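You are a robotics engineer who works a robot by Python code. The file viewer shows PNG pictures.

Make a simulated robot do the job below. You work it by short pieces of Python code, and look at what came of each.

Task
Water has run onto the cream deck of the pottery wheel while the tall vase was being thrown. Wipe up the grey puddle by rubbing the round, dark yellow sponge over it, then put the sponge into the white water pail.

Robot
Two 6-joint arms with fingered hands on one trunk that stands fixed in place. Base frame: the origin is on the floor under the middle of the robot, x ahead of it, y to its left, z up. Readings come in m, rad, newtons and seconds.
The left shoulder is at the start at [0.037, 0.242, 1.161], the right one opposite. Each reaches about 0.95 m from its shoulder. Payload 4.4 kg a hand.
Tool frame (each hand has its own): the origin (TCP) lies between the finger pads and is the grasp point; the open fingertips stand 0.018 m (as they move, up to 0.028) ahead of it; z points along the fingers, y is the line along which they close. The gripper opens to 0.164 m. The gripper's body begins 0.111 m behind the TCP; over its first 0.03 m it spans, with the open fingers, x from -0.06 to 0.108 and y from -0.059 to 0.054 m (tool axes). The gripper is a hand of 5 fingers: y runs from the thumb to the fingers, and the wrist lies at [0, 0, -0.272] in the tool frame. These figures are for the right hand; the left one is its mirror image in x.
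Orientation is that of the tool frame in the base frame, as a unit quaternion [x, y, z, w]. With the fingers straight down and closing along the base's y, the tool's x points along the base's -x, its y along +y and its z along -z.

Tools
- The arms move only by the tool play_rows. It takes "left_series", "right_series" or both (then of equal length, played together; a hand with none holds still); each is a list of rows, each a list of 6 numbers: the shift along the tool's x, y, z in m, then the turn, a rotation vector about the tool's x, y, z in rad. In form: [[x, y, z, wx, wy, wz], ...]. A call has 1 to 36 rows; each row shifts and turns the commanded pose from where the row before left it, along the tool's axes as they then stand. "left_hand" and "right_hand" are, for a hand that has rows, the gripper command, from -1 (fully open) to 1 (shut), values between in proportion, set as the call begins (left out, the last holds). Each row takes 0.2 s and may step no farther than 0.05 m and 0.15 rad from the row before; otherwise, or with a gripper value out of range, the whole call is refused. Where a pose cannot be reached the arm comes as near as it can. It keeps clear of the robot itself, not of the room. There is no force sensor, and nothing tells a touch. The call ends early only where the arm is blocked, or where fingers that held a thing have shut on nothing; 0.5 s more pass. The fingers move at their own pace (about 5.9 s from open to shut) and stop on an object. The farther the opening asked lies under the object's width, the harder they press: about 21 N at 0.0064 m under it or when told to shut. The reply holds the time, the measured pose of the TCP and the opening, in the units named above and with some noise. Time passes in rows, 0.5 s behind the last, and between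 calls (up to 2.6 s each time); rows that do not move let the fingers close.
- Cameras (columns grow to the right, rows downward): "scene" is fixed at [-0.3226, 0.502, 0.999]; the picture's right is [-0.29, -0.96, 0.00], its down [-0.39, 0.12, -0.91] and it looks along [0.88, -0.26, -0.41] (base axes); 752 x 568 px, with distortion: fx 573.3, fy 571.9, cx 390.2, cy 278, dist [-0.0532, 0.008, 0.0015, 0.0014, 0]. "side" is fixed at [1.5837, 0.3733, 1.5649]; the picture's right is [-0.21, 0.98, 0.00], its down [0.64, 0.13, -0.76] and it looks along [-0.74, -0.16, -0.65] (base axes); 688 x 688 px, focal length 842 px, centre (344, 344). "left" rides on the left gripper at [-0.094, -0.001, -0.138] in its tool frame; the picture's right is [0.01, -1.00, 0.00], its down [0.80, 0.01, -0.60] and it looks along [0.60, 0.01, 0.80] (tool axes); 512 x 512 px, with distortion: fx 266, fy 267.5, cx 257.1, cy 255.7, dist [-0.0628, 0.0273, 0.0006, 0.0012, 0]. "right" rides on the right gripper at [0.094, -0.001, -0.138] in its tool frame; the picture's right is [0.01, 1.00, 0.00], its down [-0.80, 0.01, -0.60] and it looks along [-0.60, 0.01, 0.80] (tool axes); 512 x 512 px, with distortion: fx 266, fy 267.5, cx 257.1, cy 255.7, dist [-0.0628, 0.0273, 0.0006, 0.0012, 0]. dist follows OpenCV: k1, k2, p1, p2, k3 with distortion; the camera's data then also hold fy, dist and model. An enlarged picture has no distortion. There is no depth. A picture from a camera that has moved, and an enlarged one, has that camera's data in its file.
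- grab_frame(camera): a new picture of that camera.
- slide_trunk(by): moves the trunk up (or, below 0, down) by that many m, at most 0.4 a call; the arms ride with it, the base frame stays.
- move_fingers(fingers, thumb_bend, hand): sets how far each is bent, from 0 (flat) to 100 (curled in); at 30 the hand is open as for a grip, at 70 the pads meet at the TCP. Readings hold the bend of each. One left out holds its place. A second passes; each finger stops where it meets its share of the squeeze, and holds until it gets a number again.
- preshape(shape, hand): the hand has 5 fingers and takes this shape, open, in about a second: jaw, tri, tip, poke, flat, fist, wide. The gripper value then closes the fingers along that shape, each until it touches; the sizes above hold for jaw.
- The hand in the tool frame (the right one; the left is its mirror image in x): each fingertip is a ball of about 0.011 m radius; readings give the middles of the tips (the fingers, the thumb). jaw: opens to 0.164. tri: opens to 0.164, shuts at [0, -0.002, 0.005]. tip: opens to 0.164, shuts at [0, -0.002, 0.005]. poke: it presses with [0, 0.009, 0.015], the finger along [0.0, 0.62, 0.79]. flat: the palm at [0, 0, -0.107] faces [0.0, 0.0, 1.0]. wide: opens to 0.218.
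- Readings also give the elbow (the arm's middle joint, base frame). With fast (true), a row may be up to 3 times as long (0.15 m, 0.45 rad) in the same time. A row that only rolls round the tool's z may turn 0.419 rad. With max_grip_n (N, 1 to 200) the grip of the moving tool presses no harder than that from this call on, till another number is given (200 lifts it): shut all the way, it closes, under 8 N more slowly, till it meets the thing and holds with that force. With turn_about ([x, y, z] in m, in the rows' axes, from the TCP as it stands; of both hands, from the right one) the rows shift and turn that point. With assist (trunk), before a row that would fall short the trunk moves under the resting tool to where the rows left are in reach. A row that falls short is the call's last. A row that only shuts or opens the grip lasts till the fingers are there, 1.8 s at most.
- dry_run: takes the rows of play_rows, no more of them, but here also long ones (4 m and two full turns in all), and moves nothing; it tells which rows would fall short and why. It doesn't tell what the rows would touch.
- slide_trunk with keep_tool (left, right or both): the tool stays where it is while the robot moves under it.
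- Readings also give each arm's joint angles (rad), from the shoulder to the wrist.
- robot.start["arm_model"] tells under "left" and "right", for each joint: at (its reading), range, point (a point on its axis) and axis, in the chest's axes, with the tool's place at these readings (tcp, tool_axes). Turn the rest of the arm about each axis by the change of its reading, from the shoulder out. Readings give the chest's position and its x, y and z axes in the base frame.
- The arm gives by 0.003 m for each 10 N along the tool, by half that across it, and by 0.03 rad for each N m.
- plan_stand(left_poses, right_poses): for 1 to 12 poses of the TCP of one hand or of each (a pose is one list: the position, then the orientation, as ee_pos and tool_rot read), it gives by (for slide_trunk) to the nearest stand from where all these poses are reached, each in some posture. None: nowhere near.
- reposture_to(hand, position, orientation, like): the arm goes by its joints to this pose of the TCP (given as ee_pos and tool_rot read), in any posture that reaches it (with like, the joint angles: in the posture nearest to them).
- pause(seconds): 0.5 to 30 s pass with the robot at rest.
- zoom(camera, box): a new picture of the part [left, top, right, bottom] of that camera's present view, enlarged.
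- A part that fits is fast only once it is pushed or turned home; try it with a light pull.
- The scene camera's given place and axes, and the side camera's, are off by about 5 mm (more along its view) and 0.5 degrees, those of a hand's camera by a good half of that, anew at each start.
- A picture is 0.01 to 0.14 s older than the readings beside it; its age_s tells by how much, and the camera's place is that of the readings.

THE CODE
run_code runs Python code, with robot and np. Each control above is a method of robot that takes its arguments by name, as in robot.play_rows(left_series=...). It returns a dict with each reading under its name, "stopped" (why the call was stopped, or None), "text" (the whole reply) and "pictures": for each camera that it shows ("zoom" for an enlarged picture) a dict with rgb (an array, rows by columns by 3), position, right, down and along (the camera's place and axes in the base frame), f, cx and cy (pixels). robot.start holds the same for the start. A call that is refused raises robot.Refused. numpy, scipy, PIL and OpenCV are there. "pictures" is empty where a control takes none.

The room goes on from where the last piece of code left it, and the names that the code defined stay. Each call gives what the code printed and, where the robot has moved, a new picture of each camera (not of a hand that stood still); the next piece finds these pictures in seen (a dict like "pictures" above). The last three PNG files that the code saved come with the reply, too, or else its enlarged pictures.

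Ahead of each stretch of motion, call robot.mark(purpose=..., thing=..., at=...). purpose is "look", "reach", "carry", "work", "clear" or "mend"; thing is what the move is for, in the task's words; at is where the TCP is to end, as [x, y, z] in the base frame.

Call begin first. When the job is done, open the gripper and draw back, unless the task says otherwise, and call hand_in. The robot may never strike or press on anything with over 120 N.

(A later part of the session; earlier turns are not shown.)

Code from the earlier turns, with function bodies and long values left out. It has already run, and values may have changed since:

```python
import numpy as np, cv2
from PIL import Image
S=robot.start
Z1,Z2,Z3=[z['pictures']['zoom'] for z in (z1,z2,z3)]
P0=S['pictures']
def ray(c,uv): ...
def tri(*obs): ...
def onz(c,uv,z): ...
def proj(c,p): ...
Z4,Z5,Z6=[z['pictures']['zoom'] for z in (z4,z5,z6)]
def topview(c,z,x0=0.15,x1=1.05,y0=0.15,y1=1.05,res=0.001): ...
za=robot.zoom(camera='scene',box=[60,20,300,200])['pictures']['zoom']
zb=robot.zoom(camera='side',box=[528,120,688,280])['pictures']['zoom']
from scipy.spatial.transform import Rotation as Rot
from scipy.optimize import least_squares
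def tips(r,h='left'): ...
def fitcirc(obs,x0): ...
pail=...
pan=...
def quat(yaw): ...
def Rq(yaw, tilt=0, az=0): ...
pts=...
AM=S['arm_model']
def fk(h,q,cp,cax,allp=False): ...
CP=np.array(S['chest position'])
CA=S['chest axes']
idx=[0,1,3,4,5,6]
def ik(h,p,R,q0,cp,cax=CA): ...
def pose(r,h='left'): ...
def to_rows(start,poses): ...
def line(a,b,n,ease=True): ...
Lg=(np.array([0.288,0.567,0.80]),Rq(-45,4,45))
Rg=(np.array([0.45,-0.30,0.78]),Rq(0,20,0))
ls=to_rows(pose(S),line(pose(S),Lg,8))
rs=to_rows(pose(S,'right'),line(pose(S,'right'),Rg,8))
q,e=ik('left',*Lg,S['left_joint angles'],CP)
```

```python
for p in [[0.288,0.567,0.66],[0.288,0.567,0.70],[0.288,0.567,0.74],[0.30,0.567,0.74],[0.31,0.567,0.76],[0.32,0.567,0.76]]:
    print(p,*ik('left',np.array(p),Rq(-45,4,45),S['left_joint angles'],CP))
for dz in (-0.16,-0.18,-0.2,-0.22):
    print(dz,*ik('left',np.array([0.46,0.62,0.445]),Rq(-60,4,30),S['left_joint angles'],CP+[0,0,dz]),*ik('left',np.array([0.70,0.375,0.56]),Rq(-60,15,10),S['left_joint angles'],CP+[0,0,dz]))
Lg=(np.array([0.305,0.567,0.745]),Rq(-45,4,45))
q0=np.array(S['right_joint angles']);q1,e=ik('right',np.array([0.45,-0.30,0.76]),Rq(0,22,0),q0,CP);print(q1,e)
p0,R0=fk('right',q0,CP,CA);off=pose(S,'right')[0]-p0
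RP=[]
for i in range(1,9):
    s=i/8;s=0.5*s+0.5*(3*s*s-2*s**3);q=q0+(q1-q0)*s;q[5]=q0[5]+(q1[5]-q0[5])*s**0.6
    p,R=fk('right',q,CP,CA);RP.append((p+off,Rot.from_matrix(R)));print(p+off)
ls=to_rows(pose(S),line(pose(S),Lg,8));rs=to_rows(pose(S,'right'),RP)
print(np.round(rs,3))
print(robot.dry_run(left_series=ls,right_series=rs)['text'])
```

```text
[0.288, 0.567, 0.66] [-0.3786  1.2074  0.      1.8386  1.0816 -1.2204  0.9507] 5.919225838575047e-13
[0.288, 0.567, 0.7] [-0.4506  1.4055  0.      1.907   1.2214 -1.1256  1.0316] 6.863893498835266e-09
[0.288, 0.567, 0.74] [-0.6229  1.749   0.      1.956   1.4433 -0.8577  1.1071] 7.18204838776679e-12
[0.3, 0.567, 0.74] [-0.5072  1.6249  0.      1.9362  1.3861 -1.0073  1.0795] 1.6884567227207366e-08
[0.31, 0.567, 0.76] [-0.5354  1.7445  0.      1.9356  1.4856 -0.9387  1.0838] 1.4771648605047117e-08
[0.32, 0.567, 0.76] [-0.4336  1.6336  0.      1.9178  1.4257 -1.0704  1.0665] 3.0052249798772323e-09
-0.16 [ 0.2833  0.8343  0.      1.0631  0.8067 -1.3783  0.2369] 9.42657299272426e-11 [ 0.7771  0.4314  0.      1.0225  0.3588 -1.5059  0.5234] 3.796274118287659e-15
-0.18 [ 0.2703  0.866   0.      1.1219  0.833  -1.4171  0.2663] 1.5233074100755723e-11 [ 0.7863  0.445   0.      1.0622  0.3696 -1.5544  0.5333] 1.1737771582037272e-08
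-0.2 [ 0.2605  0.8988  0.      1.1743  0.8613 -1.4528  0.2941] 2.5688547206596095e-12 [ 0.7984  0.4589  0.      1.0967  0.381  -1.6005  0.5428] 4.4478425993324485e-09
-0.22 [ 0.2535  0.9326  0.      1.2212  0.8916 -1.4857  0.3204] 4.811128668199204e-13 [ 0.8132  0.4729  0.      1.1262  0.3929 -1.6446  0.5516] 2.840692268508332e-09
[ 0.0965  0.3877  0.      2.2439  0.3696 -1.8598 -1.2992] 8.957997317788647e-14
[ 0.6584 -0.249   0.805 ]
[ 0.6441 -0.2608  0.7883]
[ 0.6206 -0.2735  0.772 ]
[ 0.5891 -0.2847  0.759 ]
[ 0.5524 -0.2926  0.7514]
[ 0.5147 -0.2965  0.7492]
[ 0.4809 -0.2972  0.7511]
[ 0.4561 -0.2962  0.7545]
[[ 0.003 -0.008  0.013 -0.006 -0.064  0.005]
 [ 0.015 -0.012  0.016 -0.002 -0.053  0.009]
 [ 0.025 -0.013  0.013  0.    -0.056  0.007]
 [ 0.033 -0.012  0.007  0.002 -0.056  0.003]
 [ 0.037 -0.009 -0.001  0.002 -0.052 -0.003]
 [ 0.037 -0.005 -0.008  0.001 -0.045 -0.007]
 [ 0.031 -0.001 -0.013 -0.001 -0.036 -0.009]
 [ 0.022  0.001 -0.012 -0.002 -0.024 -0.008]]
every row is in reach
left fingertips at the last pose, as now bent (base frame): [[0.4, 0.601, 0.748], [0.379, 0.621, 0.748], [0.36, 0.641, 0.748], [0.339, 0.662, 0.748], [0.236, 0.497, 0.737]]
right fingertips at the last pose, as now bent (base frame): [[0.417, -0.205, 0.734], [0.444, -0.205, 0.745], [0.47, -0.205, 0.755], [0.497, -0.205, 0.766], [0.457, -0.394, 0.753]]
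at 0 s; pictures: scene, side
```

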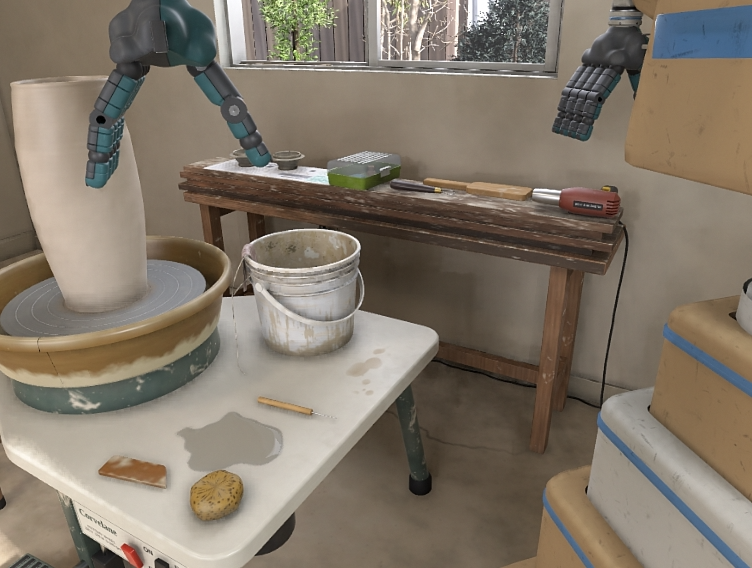

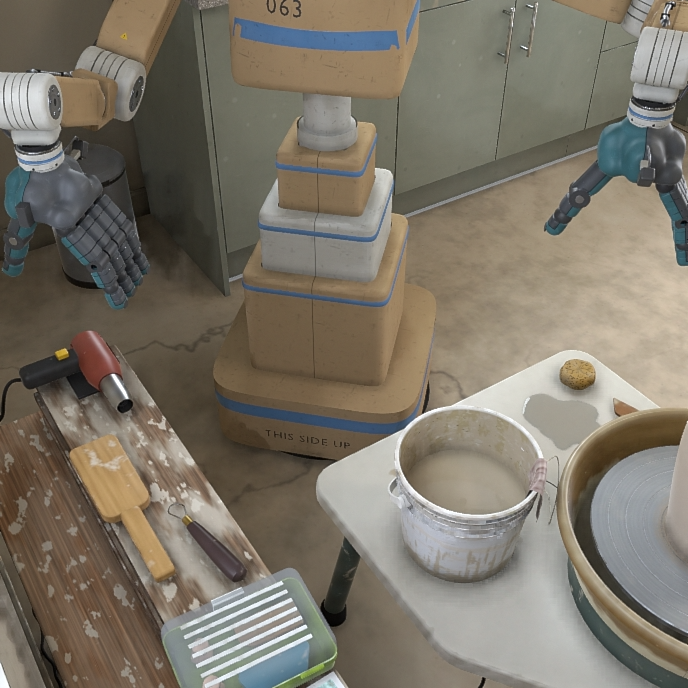

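```python
dz=np.array([0,0,0.19])
Lg=(np.array([0.298,0.567,0.725]),Rq(-45,4,45))
way=[Lg]+[(np.array(p)+dz,R) for p,R in [([0.288,0.567,0.445],Rq(-45,4,45)),([0.36,0.49,0.445],Rq(-45,4,45)),([0.48,0.54,0.445],Rq(-45,4,45)),([0.46,0.62,0.445],Rq(-60,4,30)),([0.42,0.52,0.445],Rq(-60,4,30)),([0.44,0.48,0.60],Rq(-60,8,30)),([0.55,0.42,0.68],Rq(-50,20,20)),([0.70,0.375,0.67],Rq(-45,20,10)),([0.705,0.375,0.56],Rq(-45,10,10))]]
r=robot.dry_run(left_series=to_rows(pose(S),way));print(r['text'])
q=S['left_joint angles']
for w in way:
    q,e=ik('left',*w,q,CP);print(w[0]-dz,q,round(e,4))
```

```text
every row is in reach
left fingertips at the last pose, as now bent (base frame): [[0.8, 0.409, 0.764], [0.779, 0.43, 0.761], [0.76, 0.45, 0.759], [0.739, 0.47, 0.756], [0.637, 0.305, 0.736]]
[0.298 0.567 0.535] [-0.4628  1.5174  0.      1.9228  1.3103 -1.0828  1.0595] 0.0
[0.288 0.567 0.445] [-0.3461  1.1088  0.      1.7884  1.0088 -1.2471  0.8989] 0.0
[0.36  0.49  0.445] [-0.0953  0.8278  0.      1.8107  0.7641 -1.552   0.9332] 0.0
[0.48  0.54  0.445] [ 0.2763  0.7558  0.      1.3262  0.6967 -1.5528  0.6994] 0.0
[0.46  0.62  0.445] [ 0.265   0.8823  0.      1.1488  0.8469 -1.4353  0.2804] 0.0
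[0.42  0.52  0.445] [ 0.076   0.8132  0.      1.5796  0.7766 -1.5407  0.5524] 0.0
[0.44 0.48 0.6 ] [ 0.1582  1.0445  0.      1.9118  0.9934 -1.7456  0.8512] 0.0
[0.55 0.42 0.68] [ 0.469   0.8108  0.      1.8968  0.7186 -1.9085  1.0169] 0.0
[0.7   0.375 0.67 ] [ 0.8249  0.5331  0.      1.3217  0.4369 -1.7582  0.8738] 0.0
[0.705 0.375 0.56 ] [ 0.8973  0.4494  0.      0.8931  0.3785 -1.5911  0.7586] 0.0
at 0 s; pictures: scene, side
```

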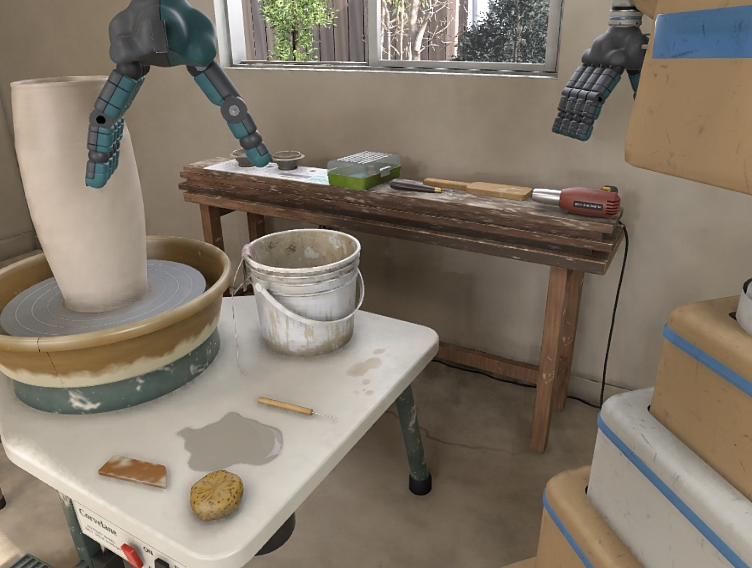

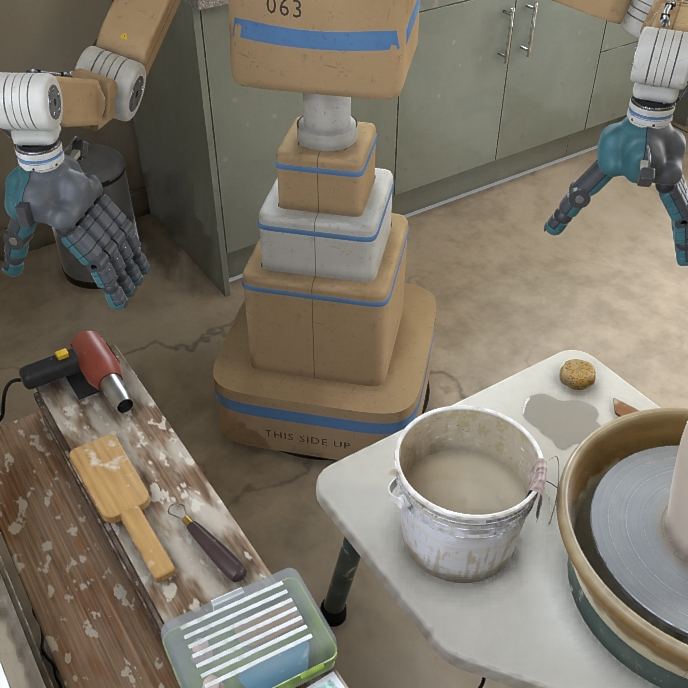

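```python
ls=to_rows(pose(S),line(pose(S),Lg,8))
robot.mark(purpose='reach',thing='round, dark yellow sponge',at=[0.288,0.567,0.452])
r1=robot.play_rows(left_series=ls,right_series=rs,left_hand=-0.25)
print(r1['text'])
```

```text
t: 2.1
left_ee_pos: [0.2984, 0.5654, 0.7259]
left_tool_rot: [0.38, 0.924, 0.033, 0.016]
left_opening: 0.1035
left_shape: jaw
left_bend: [45.0, 45.0]
left_fingertips: [[-0.0429, 0.0621, 0.0075], [-0.0148, 0.0624, 0.007], [0.0145, 0.0613, 0.0065], [0.0433, 0.0621, 0.0062], [-0.0004, -0.0657, 0.0043]]
left_joint angles: [-0.503, 1.571, 0.0, 1.946, 1.326, -1.025, 1.093]
left_elbow: [-0.0003, 0.5961, 1.1648]
right_ee_pos: [0.4544, -0.2965, 0.7561]
right_tool_rot: [-0.001, 0.981, 0.002, 0.195]
right_opening: 0.1639
right_shape: jaw
right_bend: [30.0, 30.0]
right_fingertips: [[0.0434, 0.0934, 0.0066], [0.0136, 0.0933, 0.0067], [-0.0149, 0.0935, 0.007], [-0.0435, 0.0928, 0.0069], [0.0, -0.0959, 0.0041]]
right_joint angles: [0.091, 0.384, 0.0, 2.239, 0.368, -1.841, -1.306]
right_elbow: [0.0812, -0.374, 0.8368]
left joints allow a turn about the tool's z of: [4.014, -1.92]
right joints allow a turn about the tool's z of: [4.189, -1.571]
trunk travel left (down, up): [-0.413, 0.329]
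chest position: [0.016, 0.0007, 1.1593]
chest axes: [[0.9986, 0.0, -0.0523], [-0.0001, 1.0, -0.0018], [0.0523, 0.0018, 0.9986]]
at 2 s; pictures: scene, right, left, side
```

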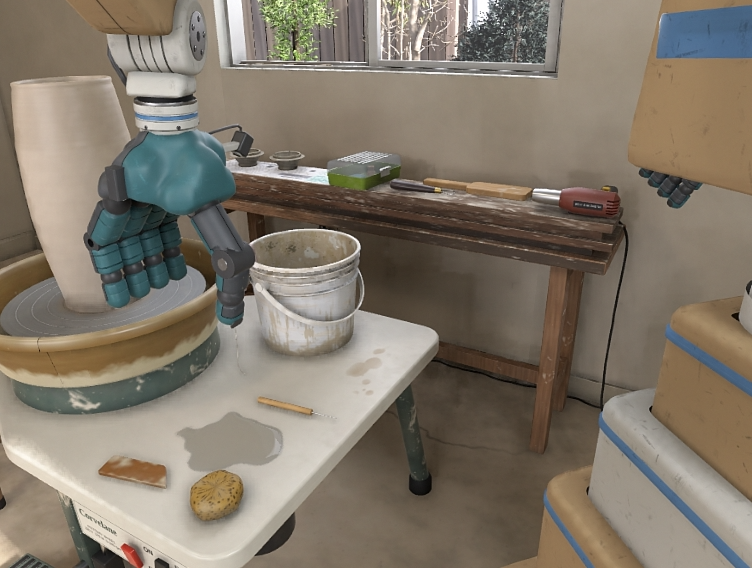

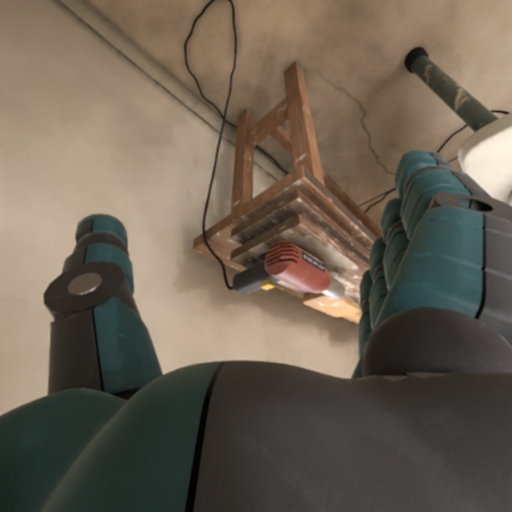

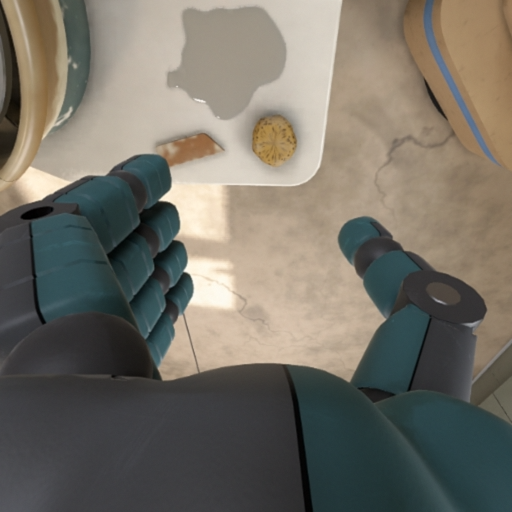

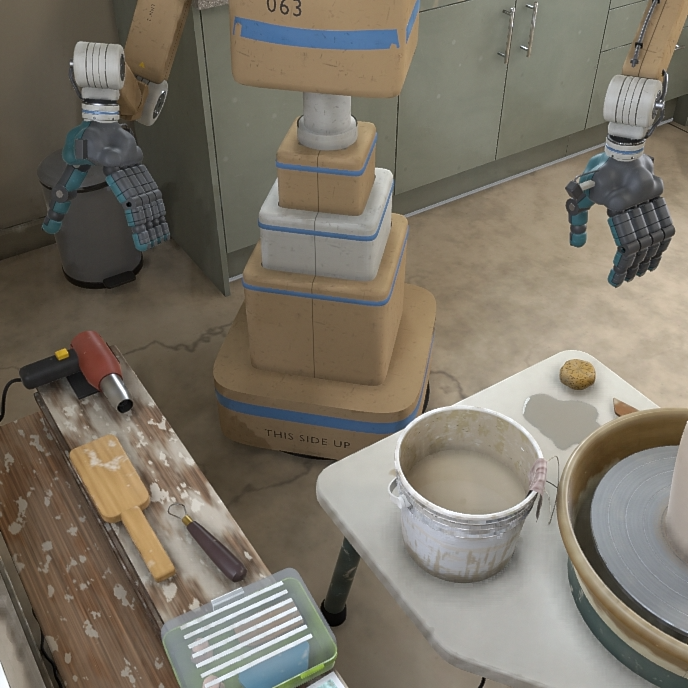

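```python
P1=dict(seen)
Z7=robot.zoom(camera='left',box=[140,0,330,190])['pictures']['zoom']
r2=robot.slide_trunk(by=-0.19);print(r2['text'])
Z8=robot.zoom(camera='left',box=[150,80,370,300])['pictures']['zoom']
Z9=robot.zoom(camera='scene',box=[60,300,360,540])['pictures']['zoom']
```

```text
t: 5.0
left_ee_pos: [0.2851, 0.5658, 0.5155]
left_tool_rot: [0.383, 0.923, 0.022, -0.018]
left_opening: 0.1033
left_shape: jaw
left_bend: [45.0, 45.0]
left_fingertips: [[-0.0429, 0.0621, 0.0075], [-0.0148, 0.0624, 0.007], [0.0145, 0.0613, 0.0065], [0.0433, 0.0621, 0.0062], [-0.0004, -0.0657, 0.0043]]
left_joint angles: [-0.672, 1.824, 0.0, 1.972, 1.426, -0.719, 1.173]
left_elbow: [0.0827, 0.5855, 1.0451]
right_ee_pos: [0.4548, -0.2983, 0.5662]
right_tool_rot: [-0.001, 0.981, 0.0, 0.192]
right_opening: 0.1639
right_shape: jaw
right_bend: [30.0, 30.0]
right_fingertips: [[0.0434, 0.0934, 0.0066], [0.0136, 0.0933, 0.0067], [-0.0149, 0.0935, 0.007], [-0.0435, 0.0928, 0.0069], [0.0, -0.0959, 0.0041]]
right_joint angles: [0.131, 0.483, 0.0, 2.349, 0.431, -1.827, -1.199]
right_elbow: [0.0882, -0.4059, 0.6557]
trunk travel left (down, up): [-0.223, 0.519]
chest position: [0.0528, 0.0013, 0.9716]
chest axes: [[0.9818, -0.0004, -0.1901], [0.0, 1.0, -0.002], [0.1901, 0.002, 0.9818]]
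the left hand was carried 0.013 m aside
at 5 s; pictures: scene, right, left, side, 061_zoom.png, 063_zoom.png, 064_zoom.png
```

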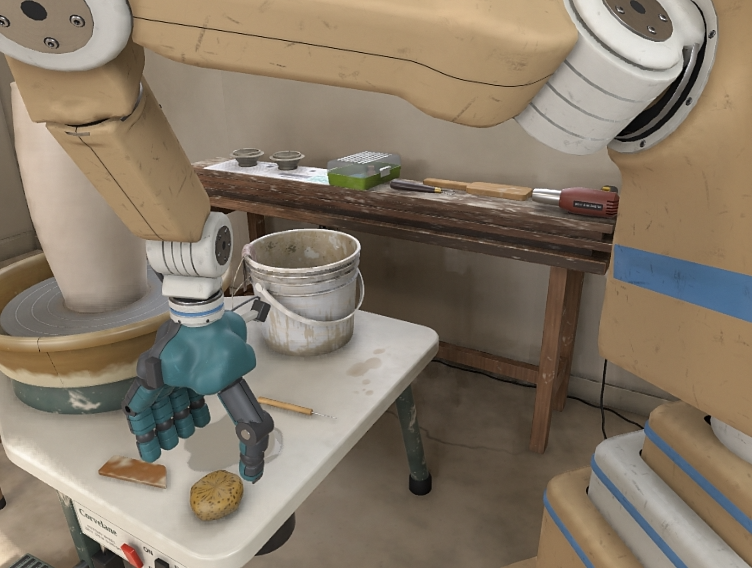

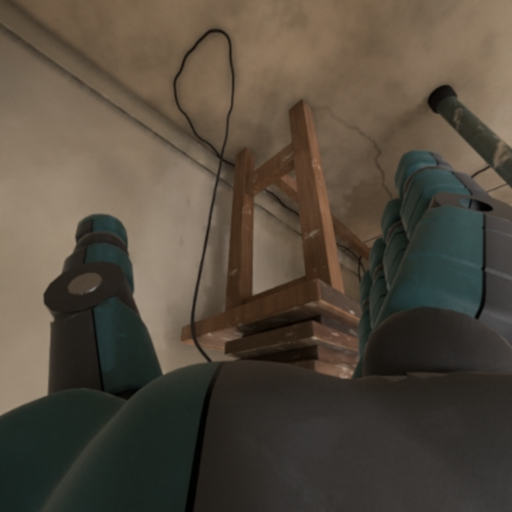

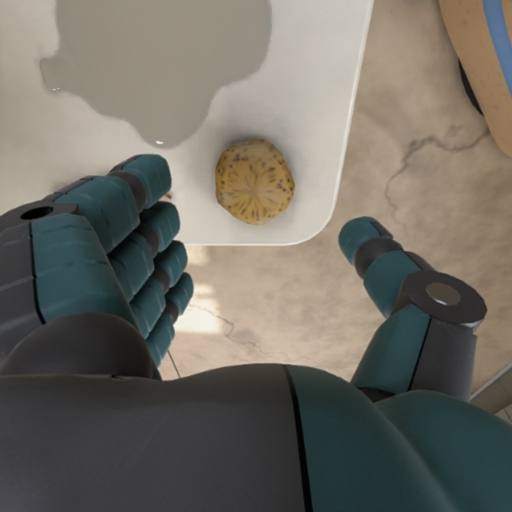

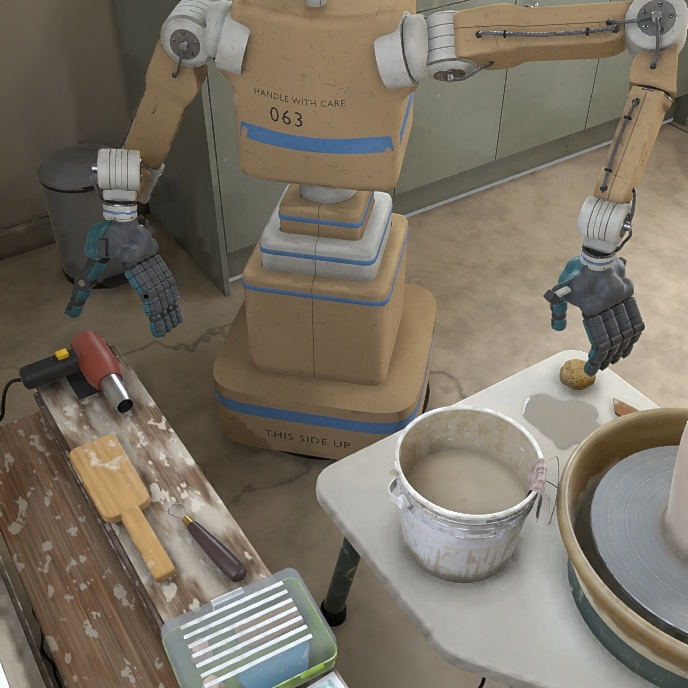

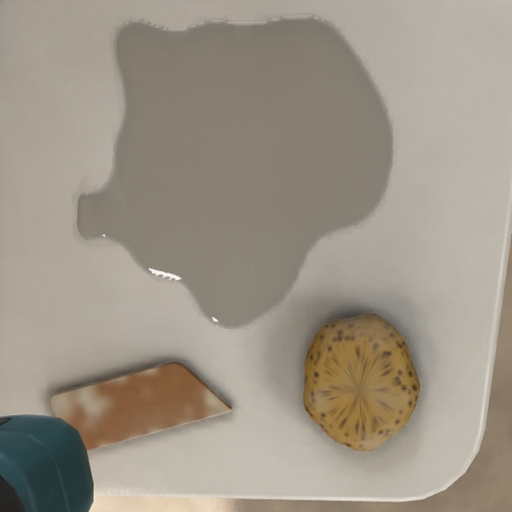

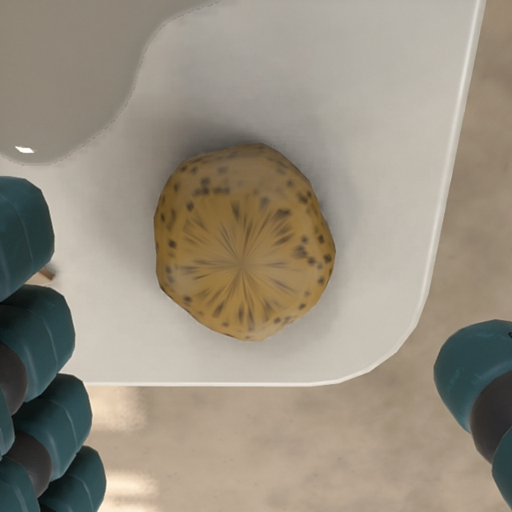

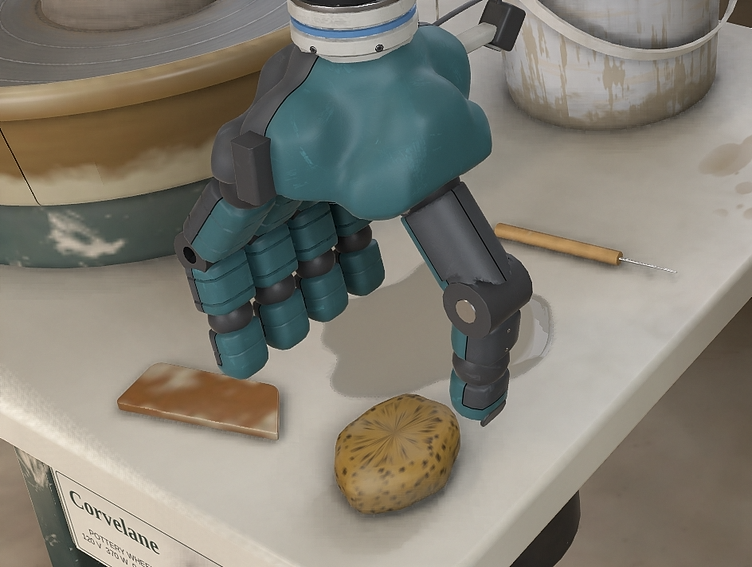

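```python
P2=dict(seen)
Z10=robot.zoom(camera='side',box=[520,260,680,420])['pictures']['zoom']
def mark(c,ps,rad=0.011):
    im=np.ascontiguousarray(c['rgb']).copy()
    for p in ps:
        u=proj(c,p)[0];r=rad*c['f']/((p-c['position'])@c['along'])
        cv2.circle(im,(int(u[0]),int(u[1])),int(r),(255,0,0),1)
    return im
Image.fromarray(mark(Z9,tips(r2))).save('a.png');Image.fromarray(mark(Z10,tips(r2))).save('b.png')
Image.fromarray(mark(P2['left'],tips(r2))).resize((1024,1024)).save('c.png')
print(tri((Z3,(238,360)),(Z7,(359,389)),(Z8,(242,265))))
print(tri((Z3,(157,301)),(Z7,(231,409)),(Z8,(56,277))))
print(proj(Z9,tips(r2)),proj(Z10,tips(r2)))
```

```text
(array([0.2885, 0.5708, 0.4405]), [0.0017, 0.0009, 0.0017])
(array([0.3334, 0.6408, 0.4162]), [0.0017, 0.0006, 0.0013])
[[345.5205 272.5267]
 [307.8383 296.8244]
 [267.7974 324.7005]
 [223.3183 353.0702]
 [461.8733 388.4642]] [[296.7805 486.8543]
 [344.3418 460.2712]
 [390.8535 431.2219]
 [439.0843 405.6702]
 [160.6815 292.1895]]
at 5 s; pictures: a.png, b.png, c.png
```

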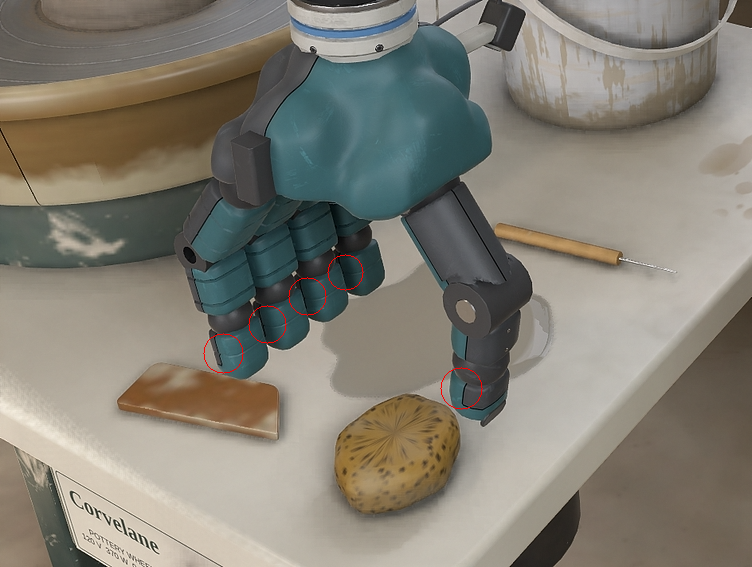

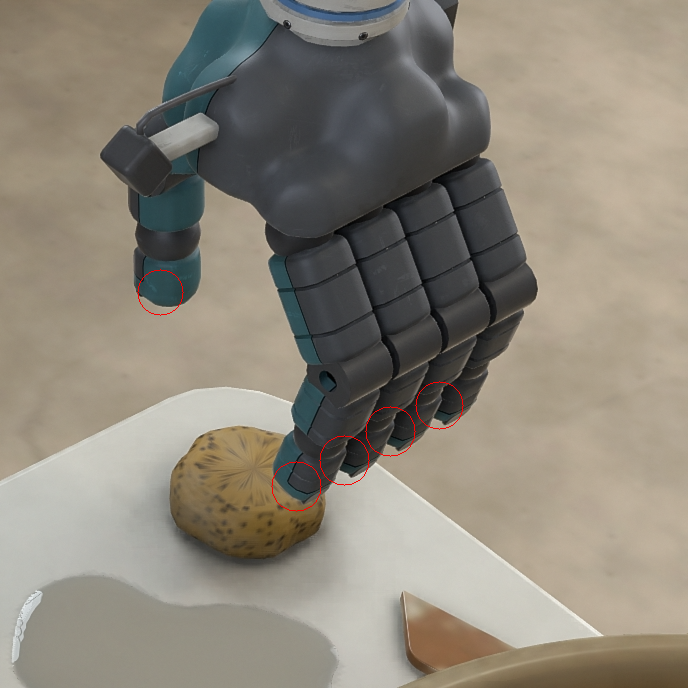

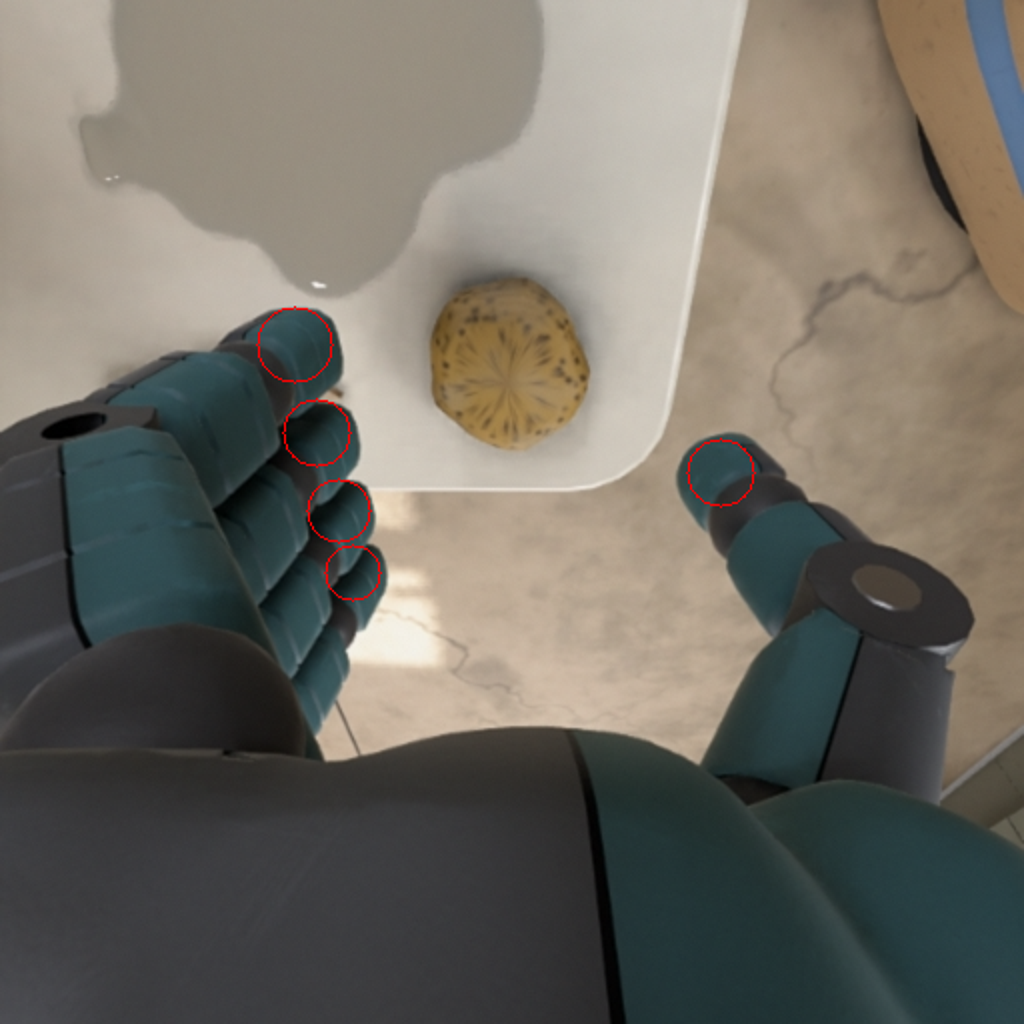

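```python
def corr(c,x):
    c=dict(c);M=np.array([c['right'],c['down'],c['along']]).T
    c['position']=c['position']+M@x[:3];M=M@Rot.from_rotvec(x[3:]).as_matrix()
    c['right'],c['down'],c['along']=M.T;return c
sc,sd,lf=0,1,2
U={'sponge':[(sc,Z1,(370,348)),(sd,Z2,(338,187)),(lf,Z3,(238,360)),(sc,Z6,(362,221)),(lf,Z7,(359,389)),(lf,Z8,(242,265)),(sd,Z10,(250,468))],
'rib':[(sc,Z1,(237,349)),(sd,Z2,(473,297)),(lf,Z3,(157,301)),(lf,Z7,(231,409))],
'bump':[(sc,Z1,(418,151)),(sd,Z2,(277,497)),(lf,Z3,(269,87)),(lf,Z7,(122,27))],
'ear':[(sc,Z1,(270,208)),(lf,Z3,(159,139)),(lf,Z7,(80,236)),(lf,P2['left'],(48,90))],
'ntip':[(sc,Z1,(690,165)),(lf,Z3,(477,193))],
'rib2':[(sc,Z1,(56,313)),(lf,Z3,(33,234))],
'rib3':[(sc,Z1,(102,269)),(lf,Z3,(48,195)),(lf,Z7,(52,398))]}
K=[(sc,Z9,(476,397),tips(r2)[4]),(sd,Z10,(167,279),tips(r2)[4]),(lf,P2['left'],(361.5,236),tips(r2)[4]),(sc,za,(625,435),tips(S)[4]),(sd,zb,(115,460),tips(S)[4]),
(sc,Z9,(361,274),tips(r2)[0]),(sc,Z9,(241,356),tips(r2)[3]),(sc,za,(123,497),tips(S)[3]),(sd,Z10,(301,476),tips(r2)[0]),(lf,P2['left'],(150,174),tips(r2)[0])]
names=list(U)
def res(x):
    C=x[:18].reshape(3,6);X=x[18:].reshape(-1,3);o=[]
    for i,s in enumerate((1,1,0.55)):
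        o+=list(C[i,:3]/(np.array([.004,.004,.007])*s))+list(C[i,3:]/(0.007*s))
    def e(k,c,uv,p,sg):
        cc=corr(c,C[k]);d=(p-cc['position'])@cc['along']
        return list((proj(cc,p)[0]-uv)*d/cc['f']/sg)
    for n,p in zip(names,X):
        for k,c,uv in U[n]: o+=e(k,c,uv,p,0.0015 if c is Z3 else 0.001)
    for k,c,uv,p in K: o+=e(k,c,uv,p,0.002)
    return np.array(o)
x0=np.r_[np.zeros(18),np.concatenate([tri(*[(c,u) for _,c,u in U[n]])[0] for n in names])]
sol=least_squares(res,x0);CC=sol.x[:18].reshape(3,6);print(CC,np.abs(sol.fun).max(),sol.cost)
sdv=np.sqrt(np.diag(np.linalg.inv(sol.jac.T@sol.jac)))[18:].reshape(-1,3)
for n,p,s in zip(names,sol.x[18:].reshape(-1,3),sdv):print(n,p,s)
def cam(c):
    p=c['position']
    k=sc if np.linalg.norm(p-P0['scene']['position'])<.01 else sd if np.linalg.norm(p-P0['side']['position'])<.01 else lf
    return corr(c,CC[k])
print('pail',fitcirc([(cam(c),u) for c,u in pail],[0.7,0.36,0.6,0.1]))
print('pan',fitcirc([(cam(c),u) for c,u in pan],[0.75,0.75,0.55,0.24]))
```

```text
[[ 0.0011 -0.0026 -0.0026  0.0001 -0.0117  0.0032]
 [-0.0024 -0.      0.0004 -0.0021  0.0006  0.0048]
 [-0.0008 -0.0007 -0.0013 -0.0045 -0.0003 -0.0031]] 1.6661995754735257 14.315357724225475
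sponge [0.2899 0.5699 0.4472] [0.0009 0.0007 0.0012]
rib [0.3343 0.64   0.4243] [0.001  0.0008 0.0015]
bump [0.4868 0.5442 0.4185] [0.0011 0.0009 0.0015]
ear [0.4544 0.6303 0.42  ] [0.0012 0.0009 0.0018]
ntip [0.4164 0.3829 0.4246] [0.0016 0.0013 0.002 ]
rib2 [0.3907 0.7358 0.4237] [0.0015 0.0011 0.002 ]
rib3 [0.4187 0.7168 0.4252] [0.0012 0.001  0.0019]
pail (array([0.7127, 0.3813, 0.6066, 0.1135]), np.float64(0.003924370477800532))
pan (array([0.7388, 0.751 , 0.5785, 0.2365]), np.float64(0.004941248835178824))
at 5 s; pictures: none, as the robot has not moved
```

```python
ZD=0.419
Image.fromarray(np.hstack([topview(cam(c),0.435,0.22,0.36,0.50,0.64,0.00025) for c in (Z8,Z7,Z3)])).save('a.png')
Image.fromarray(np.hstack([topview(cam(c),ZD,0.22,0.58,0.36,0.76,0.0005) for c in (Z3,Z1)])).save('b.png')
so=np.array([onz(cam(Z8),u,0.434) for u in [(260,143),(290,160),(315,195),(335,250),(328,285),(305,314),(262,340),(240,340),(195,318),(160,287),(154,220),(168,180),(190,158),(225,148)]])
print(so[:,:2],so.mean(0),np.linalg.norm(so[:,:2]-[0.2899,0.5699],axis=1))
pud=np.array([onz(cam(Z3),u,ZD)[:2] for u in [(269,87),(283,97),(293,118),(315,135),(335,163),(355,183),(362,205),(358,240),(345,268),(325,282),(300,282),(275,270),(240,277),(205,270),(190,252),(191,220),(177,195),(175,165),(159,142),(174,125),(197,137),(220,127),(243,117),(255,97)]])
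print(pud)
```

```text
[[0.3127 0.5382]
 [0.3013 0.5349]
 [0.286  0.537 ]
 [0.2648 0.5457]
 [0.2555 0.5574]
 [0.2521 0.5729]
 [0.2555 0.5945]
 [0.2622 0.6012]
 [0.283  0.6066]
 [0.3024 0.6057]
 [0.3216 0.5854]
 [0.3272 0.5702]
 [0.3265 0.5589]
 [0.3201 0.5479]] [0.2908 0.5683 0.434 ] [0.039  0.0368 0.0332 0.0348 0.0366 0.0379 0.0423 0.0418 0.0374 0.0379
 0.0353 0.0373 0.0383 0.0374]
[[0.4872 0.5453]
 [0.481  0.5351]
 [0.4678 0.5275]
 [0.4567 0.5106]
 [0.4378 0.4944]
 [0.4238 0.4778]
 [0.4079 0.4709]
 [0.3816 0.4718]
 [0.3595 0.4808]
 [0.3482 0.497 ]
 [0.3485 0.5182]
 [0.3587 0.5396]
 [0.3533 0.5692]
 [0.3594 0.5985]
 [0.374  0.6101]
 [0.3986 0.6077]
 [0.417  0.6175]
 [0.438  0.6174]
 [0.4536 0.6282]
 [0.4645 0.616 ]
 [0.4565 0.5993]
 [0.4627 0.5818]
 [0.4689 0.5645]
 [0.4812 0.5555]]
at 5 s; pictures: a.png, b.png
```

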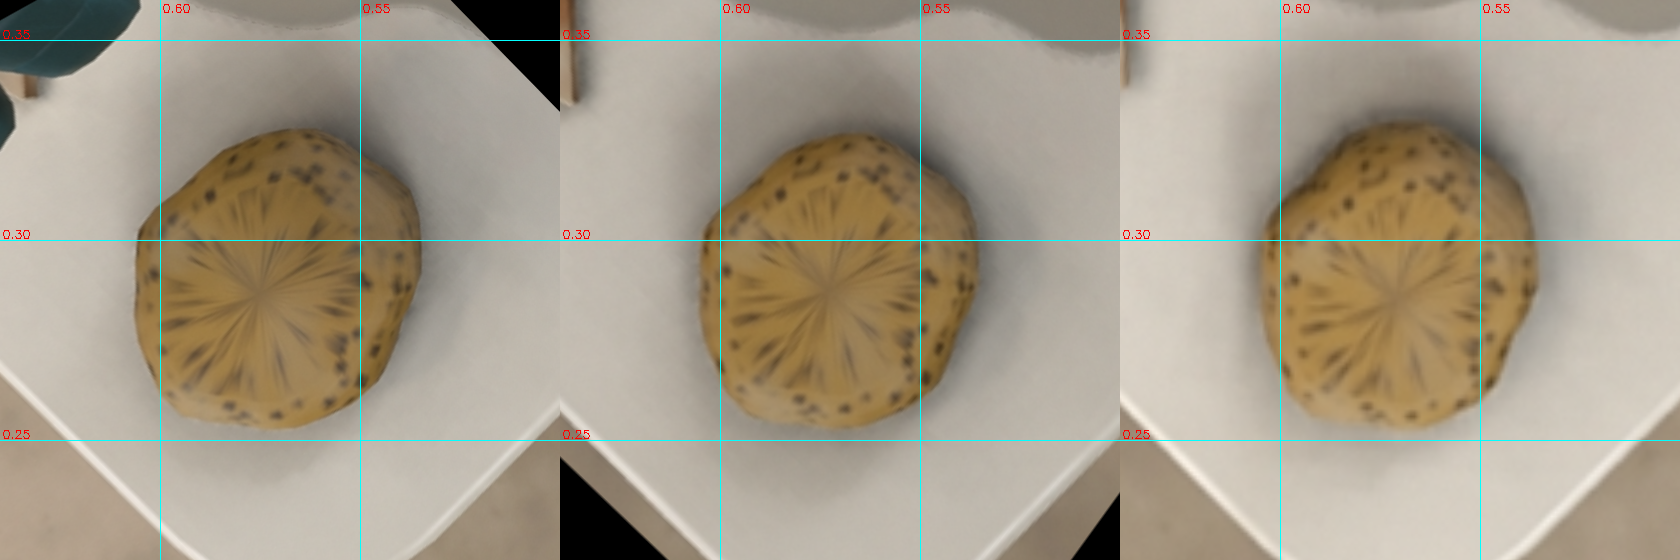

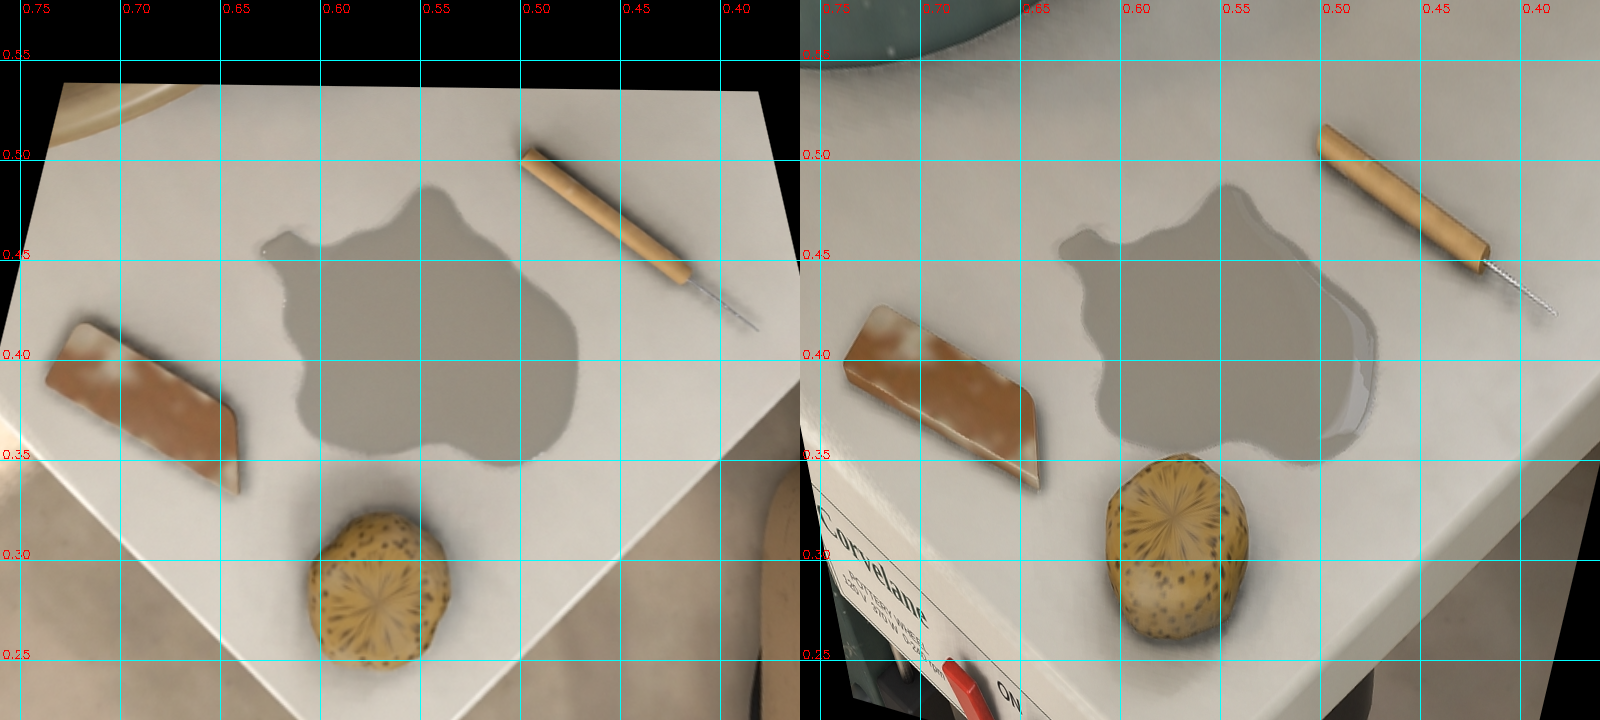

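```python
G=(np.array([0.290,0.570,0.4425]),Rq(-45,1,45))
ls=to_rows(pose(r2),line(pose(r2),G,6))
d=robot.dry_run(left_series=ls);print(d['text'])
if 'every row is in reach' in d['text']:
    robot.mark(purpose='reach',thing='round, dark yellow sponge',at=[float(v) for v in G[0]])
    r3=robot.play_rows(left_series=ls);print(r3['text']);print(tips(r3),(G[1].inv()*pose(r3)[1]).as_rotvec())
    a=robot.zoom(camera='scene',box=[110,400,310,560]);b=robot.zoom(camera='side',box=[520,300,650,430])
```

```text
every row is in reach
left fingertips at the last pose, as now bent (base frame): [[0.362, 0.583, 0.44], [0.342, 0.603, 0.44], [0.322, 0.623, 0.44], [0.301, 0.644, 0.44], [0.242, 0.523, 0.441]]
t: 7.3
left_ee_pos: [0.2891, 0.5694, 0.4477]
left_tool_rot: [0.382, 0.924, 0.005, 0.001]
left_opening: 0.1033
left_shape: jaw
left_bend: [45.0, 45.0]
left_fingertips: [[-0.0429, 0.0621, 0.0075], [-0.0148, 0.0624, 0.007], [0.0145, 0.0613, 0.0065], [0.0433, 0.0621, 0.0062], [-0.0004, -0.0657, 0.0043]]
left_joint angles: [-0.382, 1.276, 0.0, 1.824, 1.176, -1.093, 0.937]
left_elbow: [-0.0036, 0.5771, 0.8801]
right_ee_pos: [0.4547, -0.2975, 0.5645]
right_tool_rot: [-0.002, 0.982, 0.0, 0.191]
right_opening: 0.1639
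right_shape: jaw
right_bend: [30.0, 30.0]
right_fingertips: [[0.0434, 0.0934, 0.0066], [0.0136, 0.0933, 0.0067], [-0.0149, 0.0935, 0.007], [-0.0435, 0.0928, 0.0069], [0.0, -0.0959, 0.0041]]
right_joint angles: [0.131, 0.482, 0.0, 2.346, 0.429, -1.827, -1.203]
right_elbow: [0.0861, -0.4037, 0.6529]
left joints allow a turn about the tool's z of: [3.84, -2.094]
trunk travel left (down, up): [-0.223, 0.519]
chest position: [0.0528, 0.0012, 0.9716]
chest axes: [[0.9817, -0.0003, -0.1902], [0.0, 1.0, -0.0018], [0.1902, 0.0018, 0.9817]]
[[0.3634 0.5831 0.4407]
 [0.3437 0.6032 0.4413]
 [0.3222 0.6231 0.4418]
 [0.3023 0.644  0.4422]
 [0.243  0.5226 0.4427]] [ 0.0074  0.002  -0.0013]
at 7 s; pictures: scene, left, side, 069_zoom.png, 070_zoom.png
```

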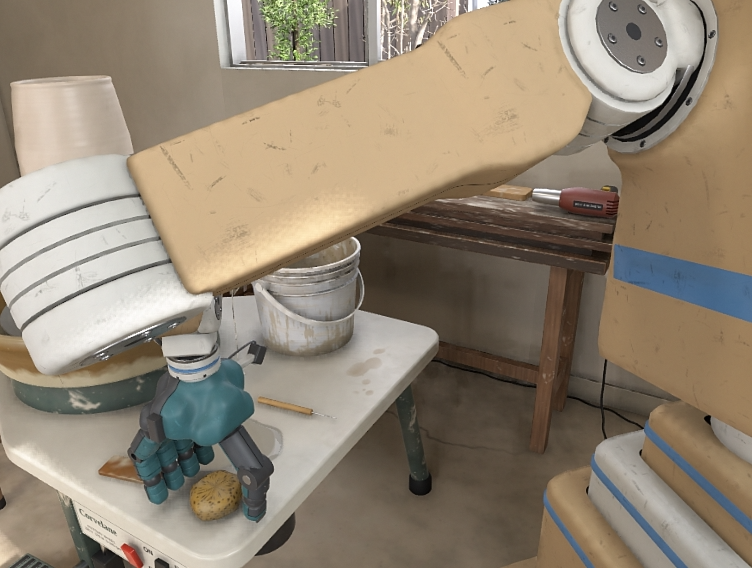

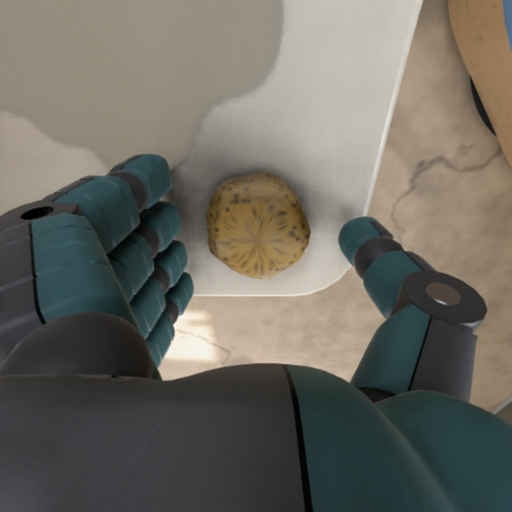

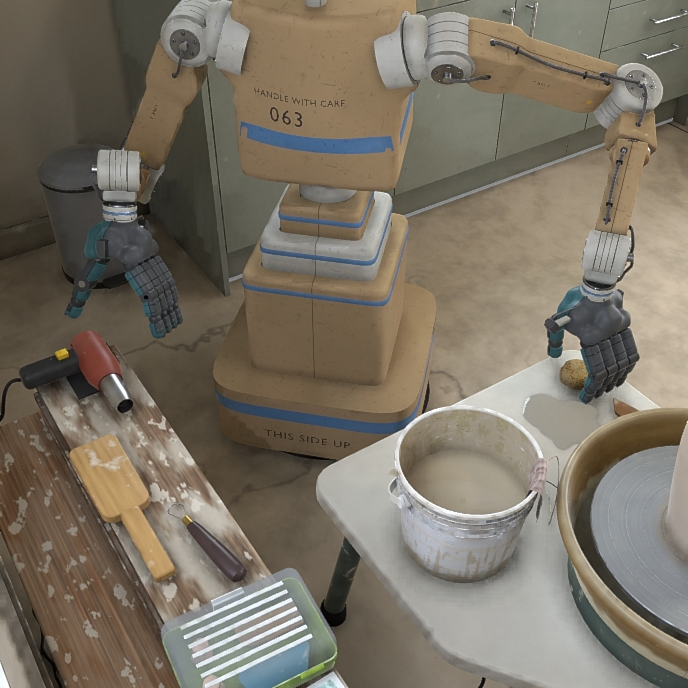

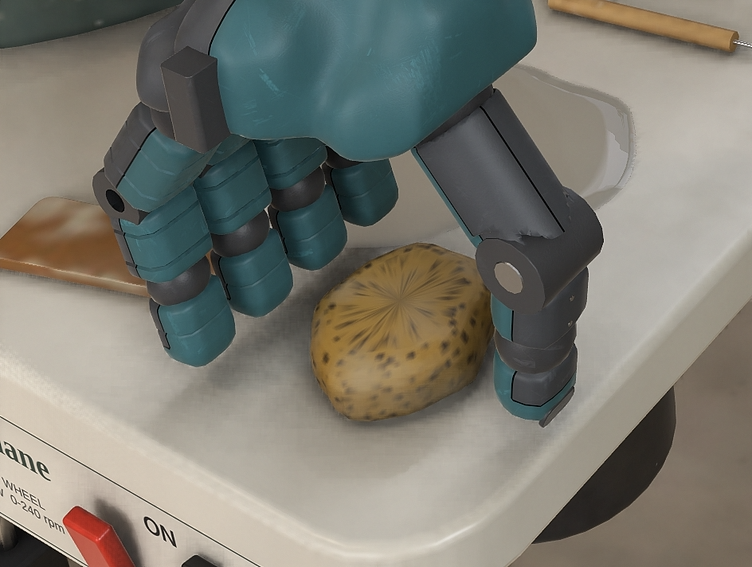

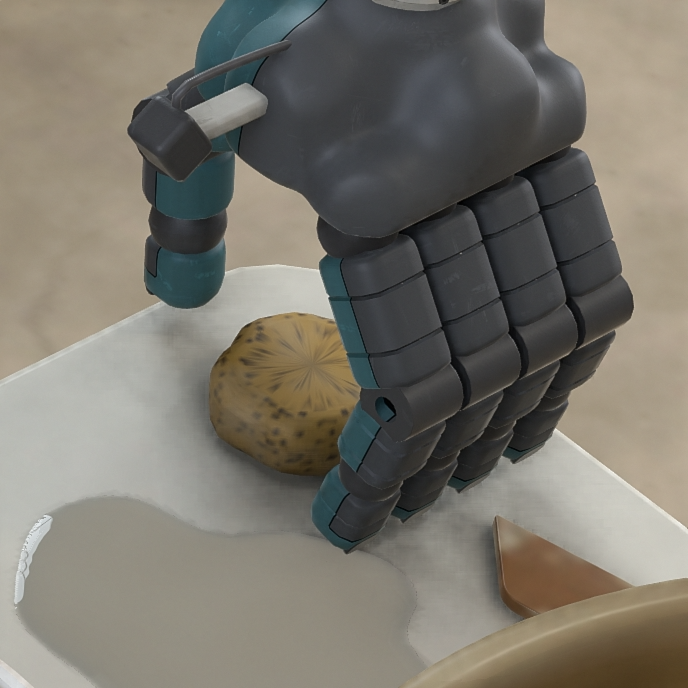

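```python
import re,ast
P3=dict(seen)
def cmd_pose(r):
    # commanded pose from the dry run's fingertip report
    t=robot.dry_run(left_series=[[0,0,0,0,0,0]])['text']
    T=np.array(ast.literal_eval(re.search(r'left fingertips[^:]*: (\[\[.*\]\])',t).group(1)))
    return T
T=cmd_pose(r3);print(T,(T-tips(r3)).mean(0))
Z11=robot.zoom(camera='left',box=[180,145,340,305]);print(Z11['text']);Z11=Z11['pictures']['zoom']
print(proj(cam(Z11),np.array([0.2899,0.5699,0.4472])))
```

```text
[[0.362 0.583 0.44 ]
 [0.342 0.603 0.44 ]
 [0.322 0.623 0.44 ]
 [0.301 0.644 0.44 ]
 [0.242 0.523 0.441]] [-0.0011 -0.     -0.0016]
3.15 times; it has an f, cx and cy of its own
[[243.5569 309.4914]]
at 7 s; pictures: scene, side, 073_zoom.png
```

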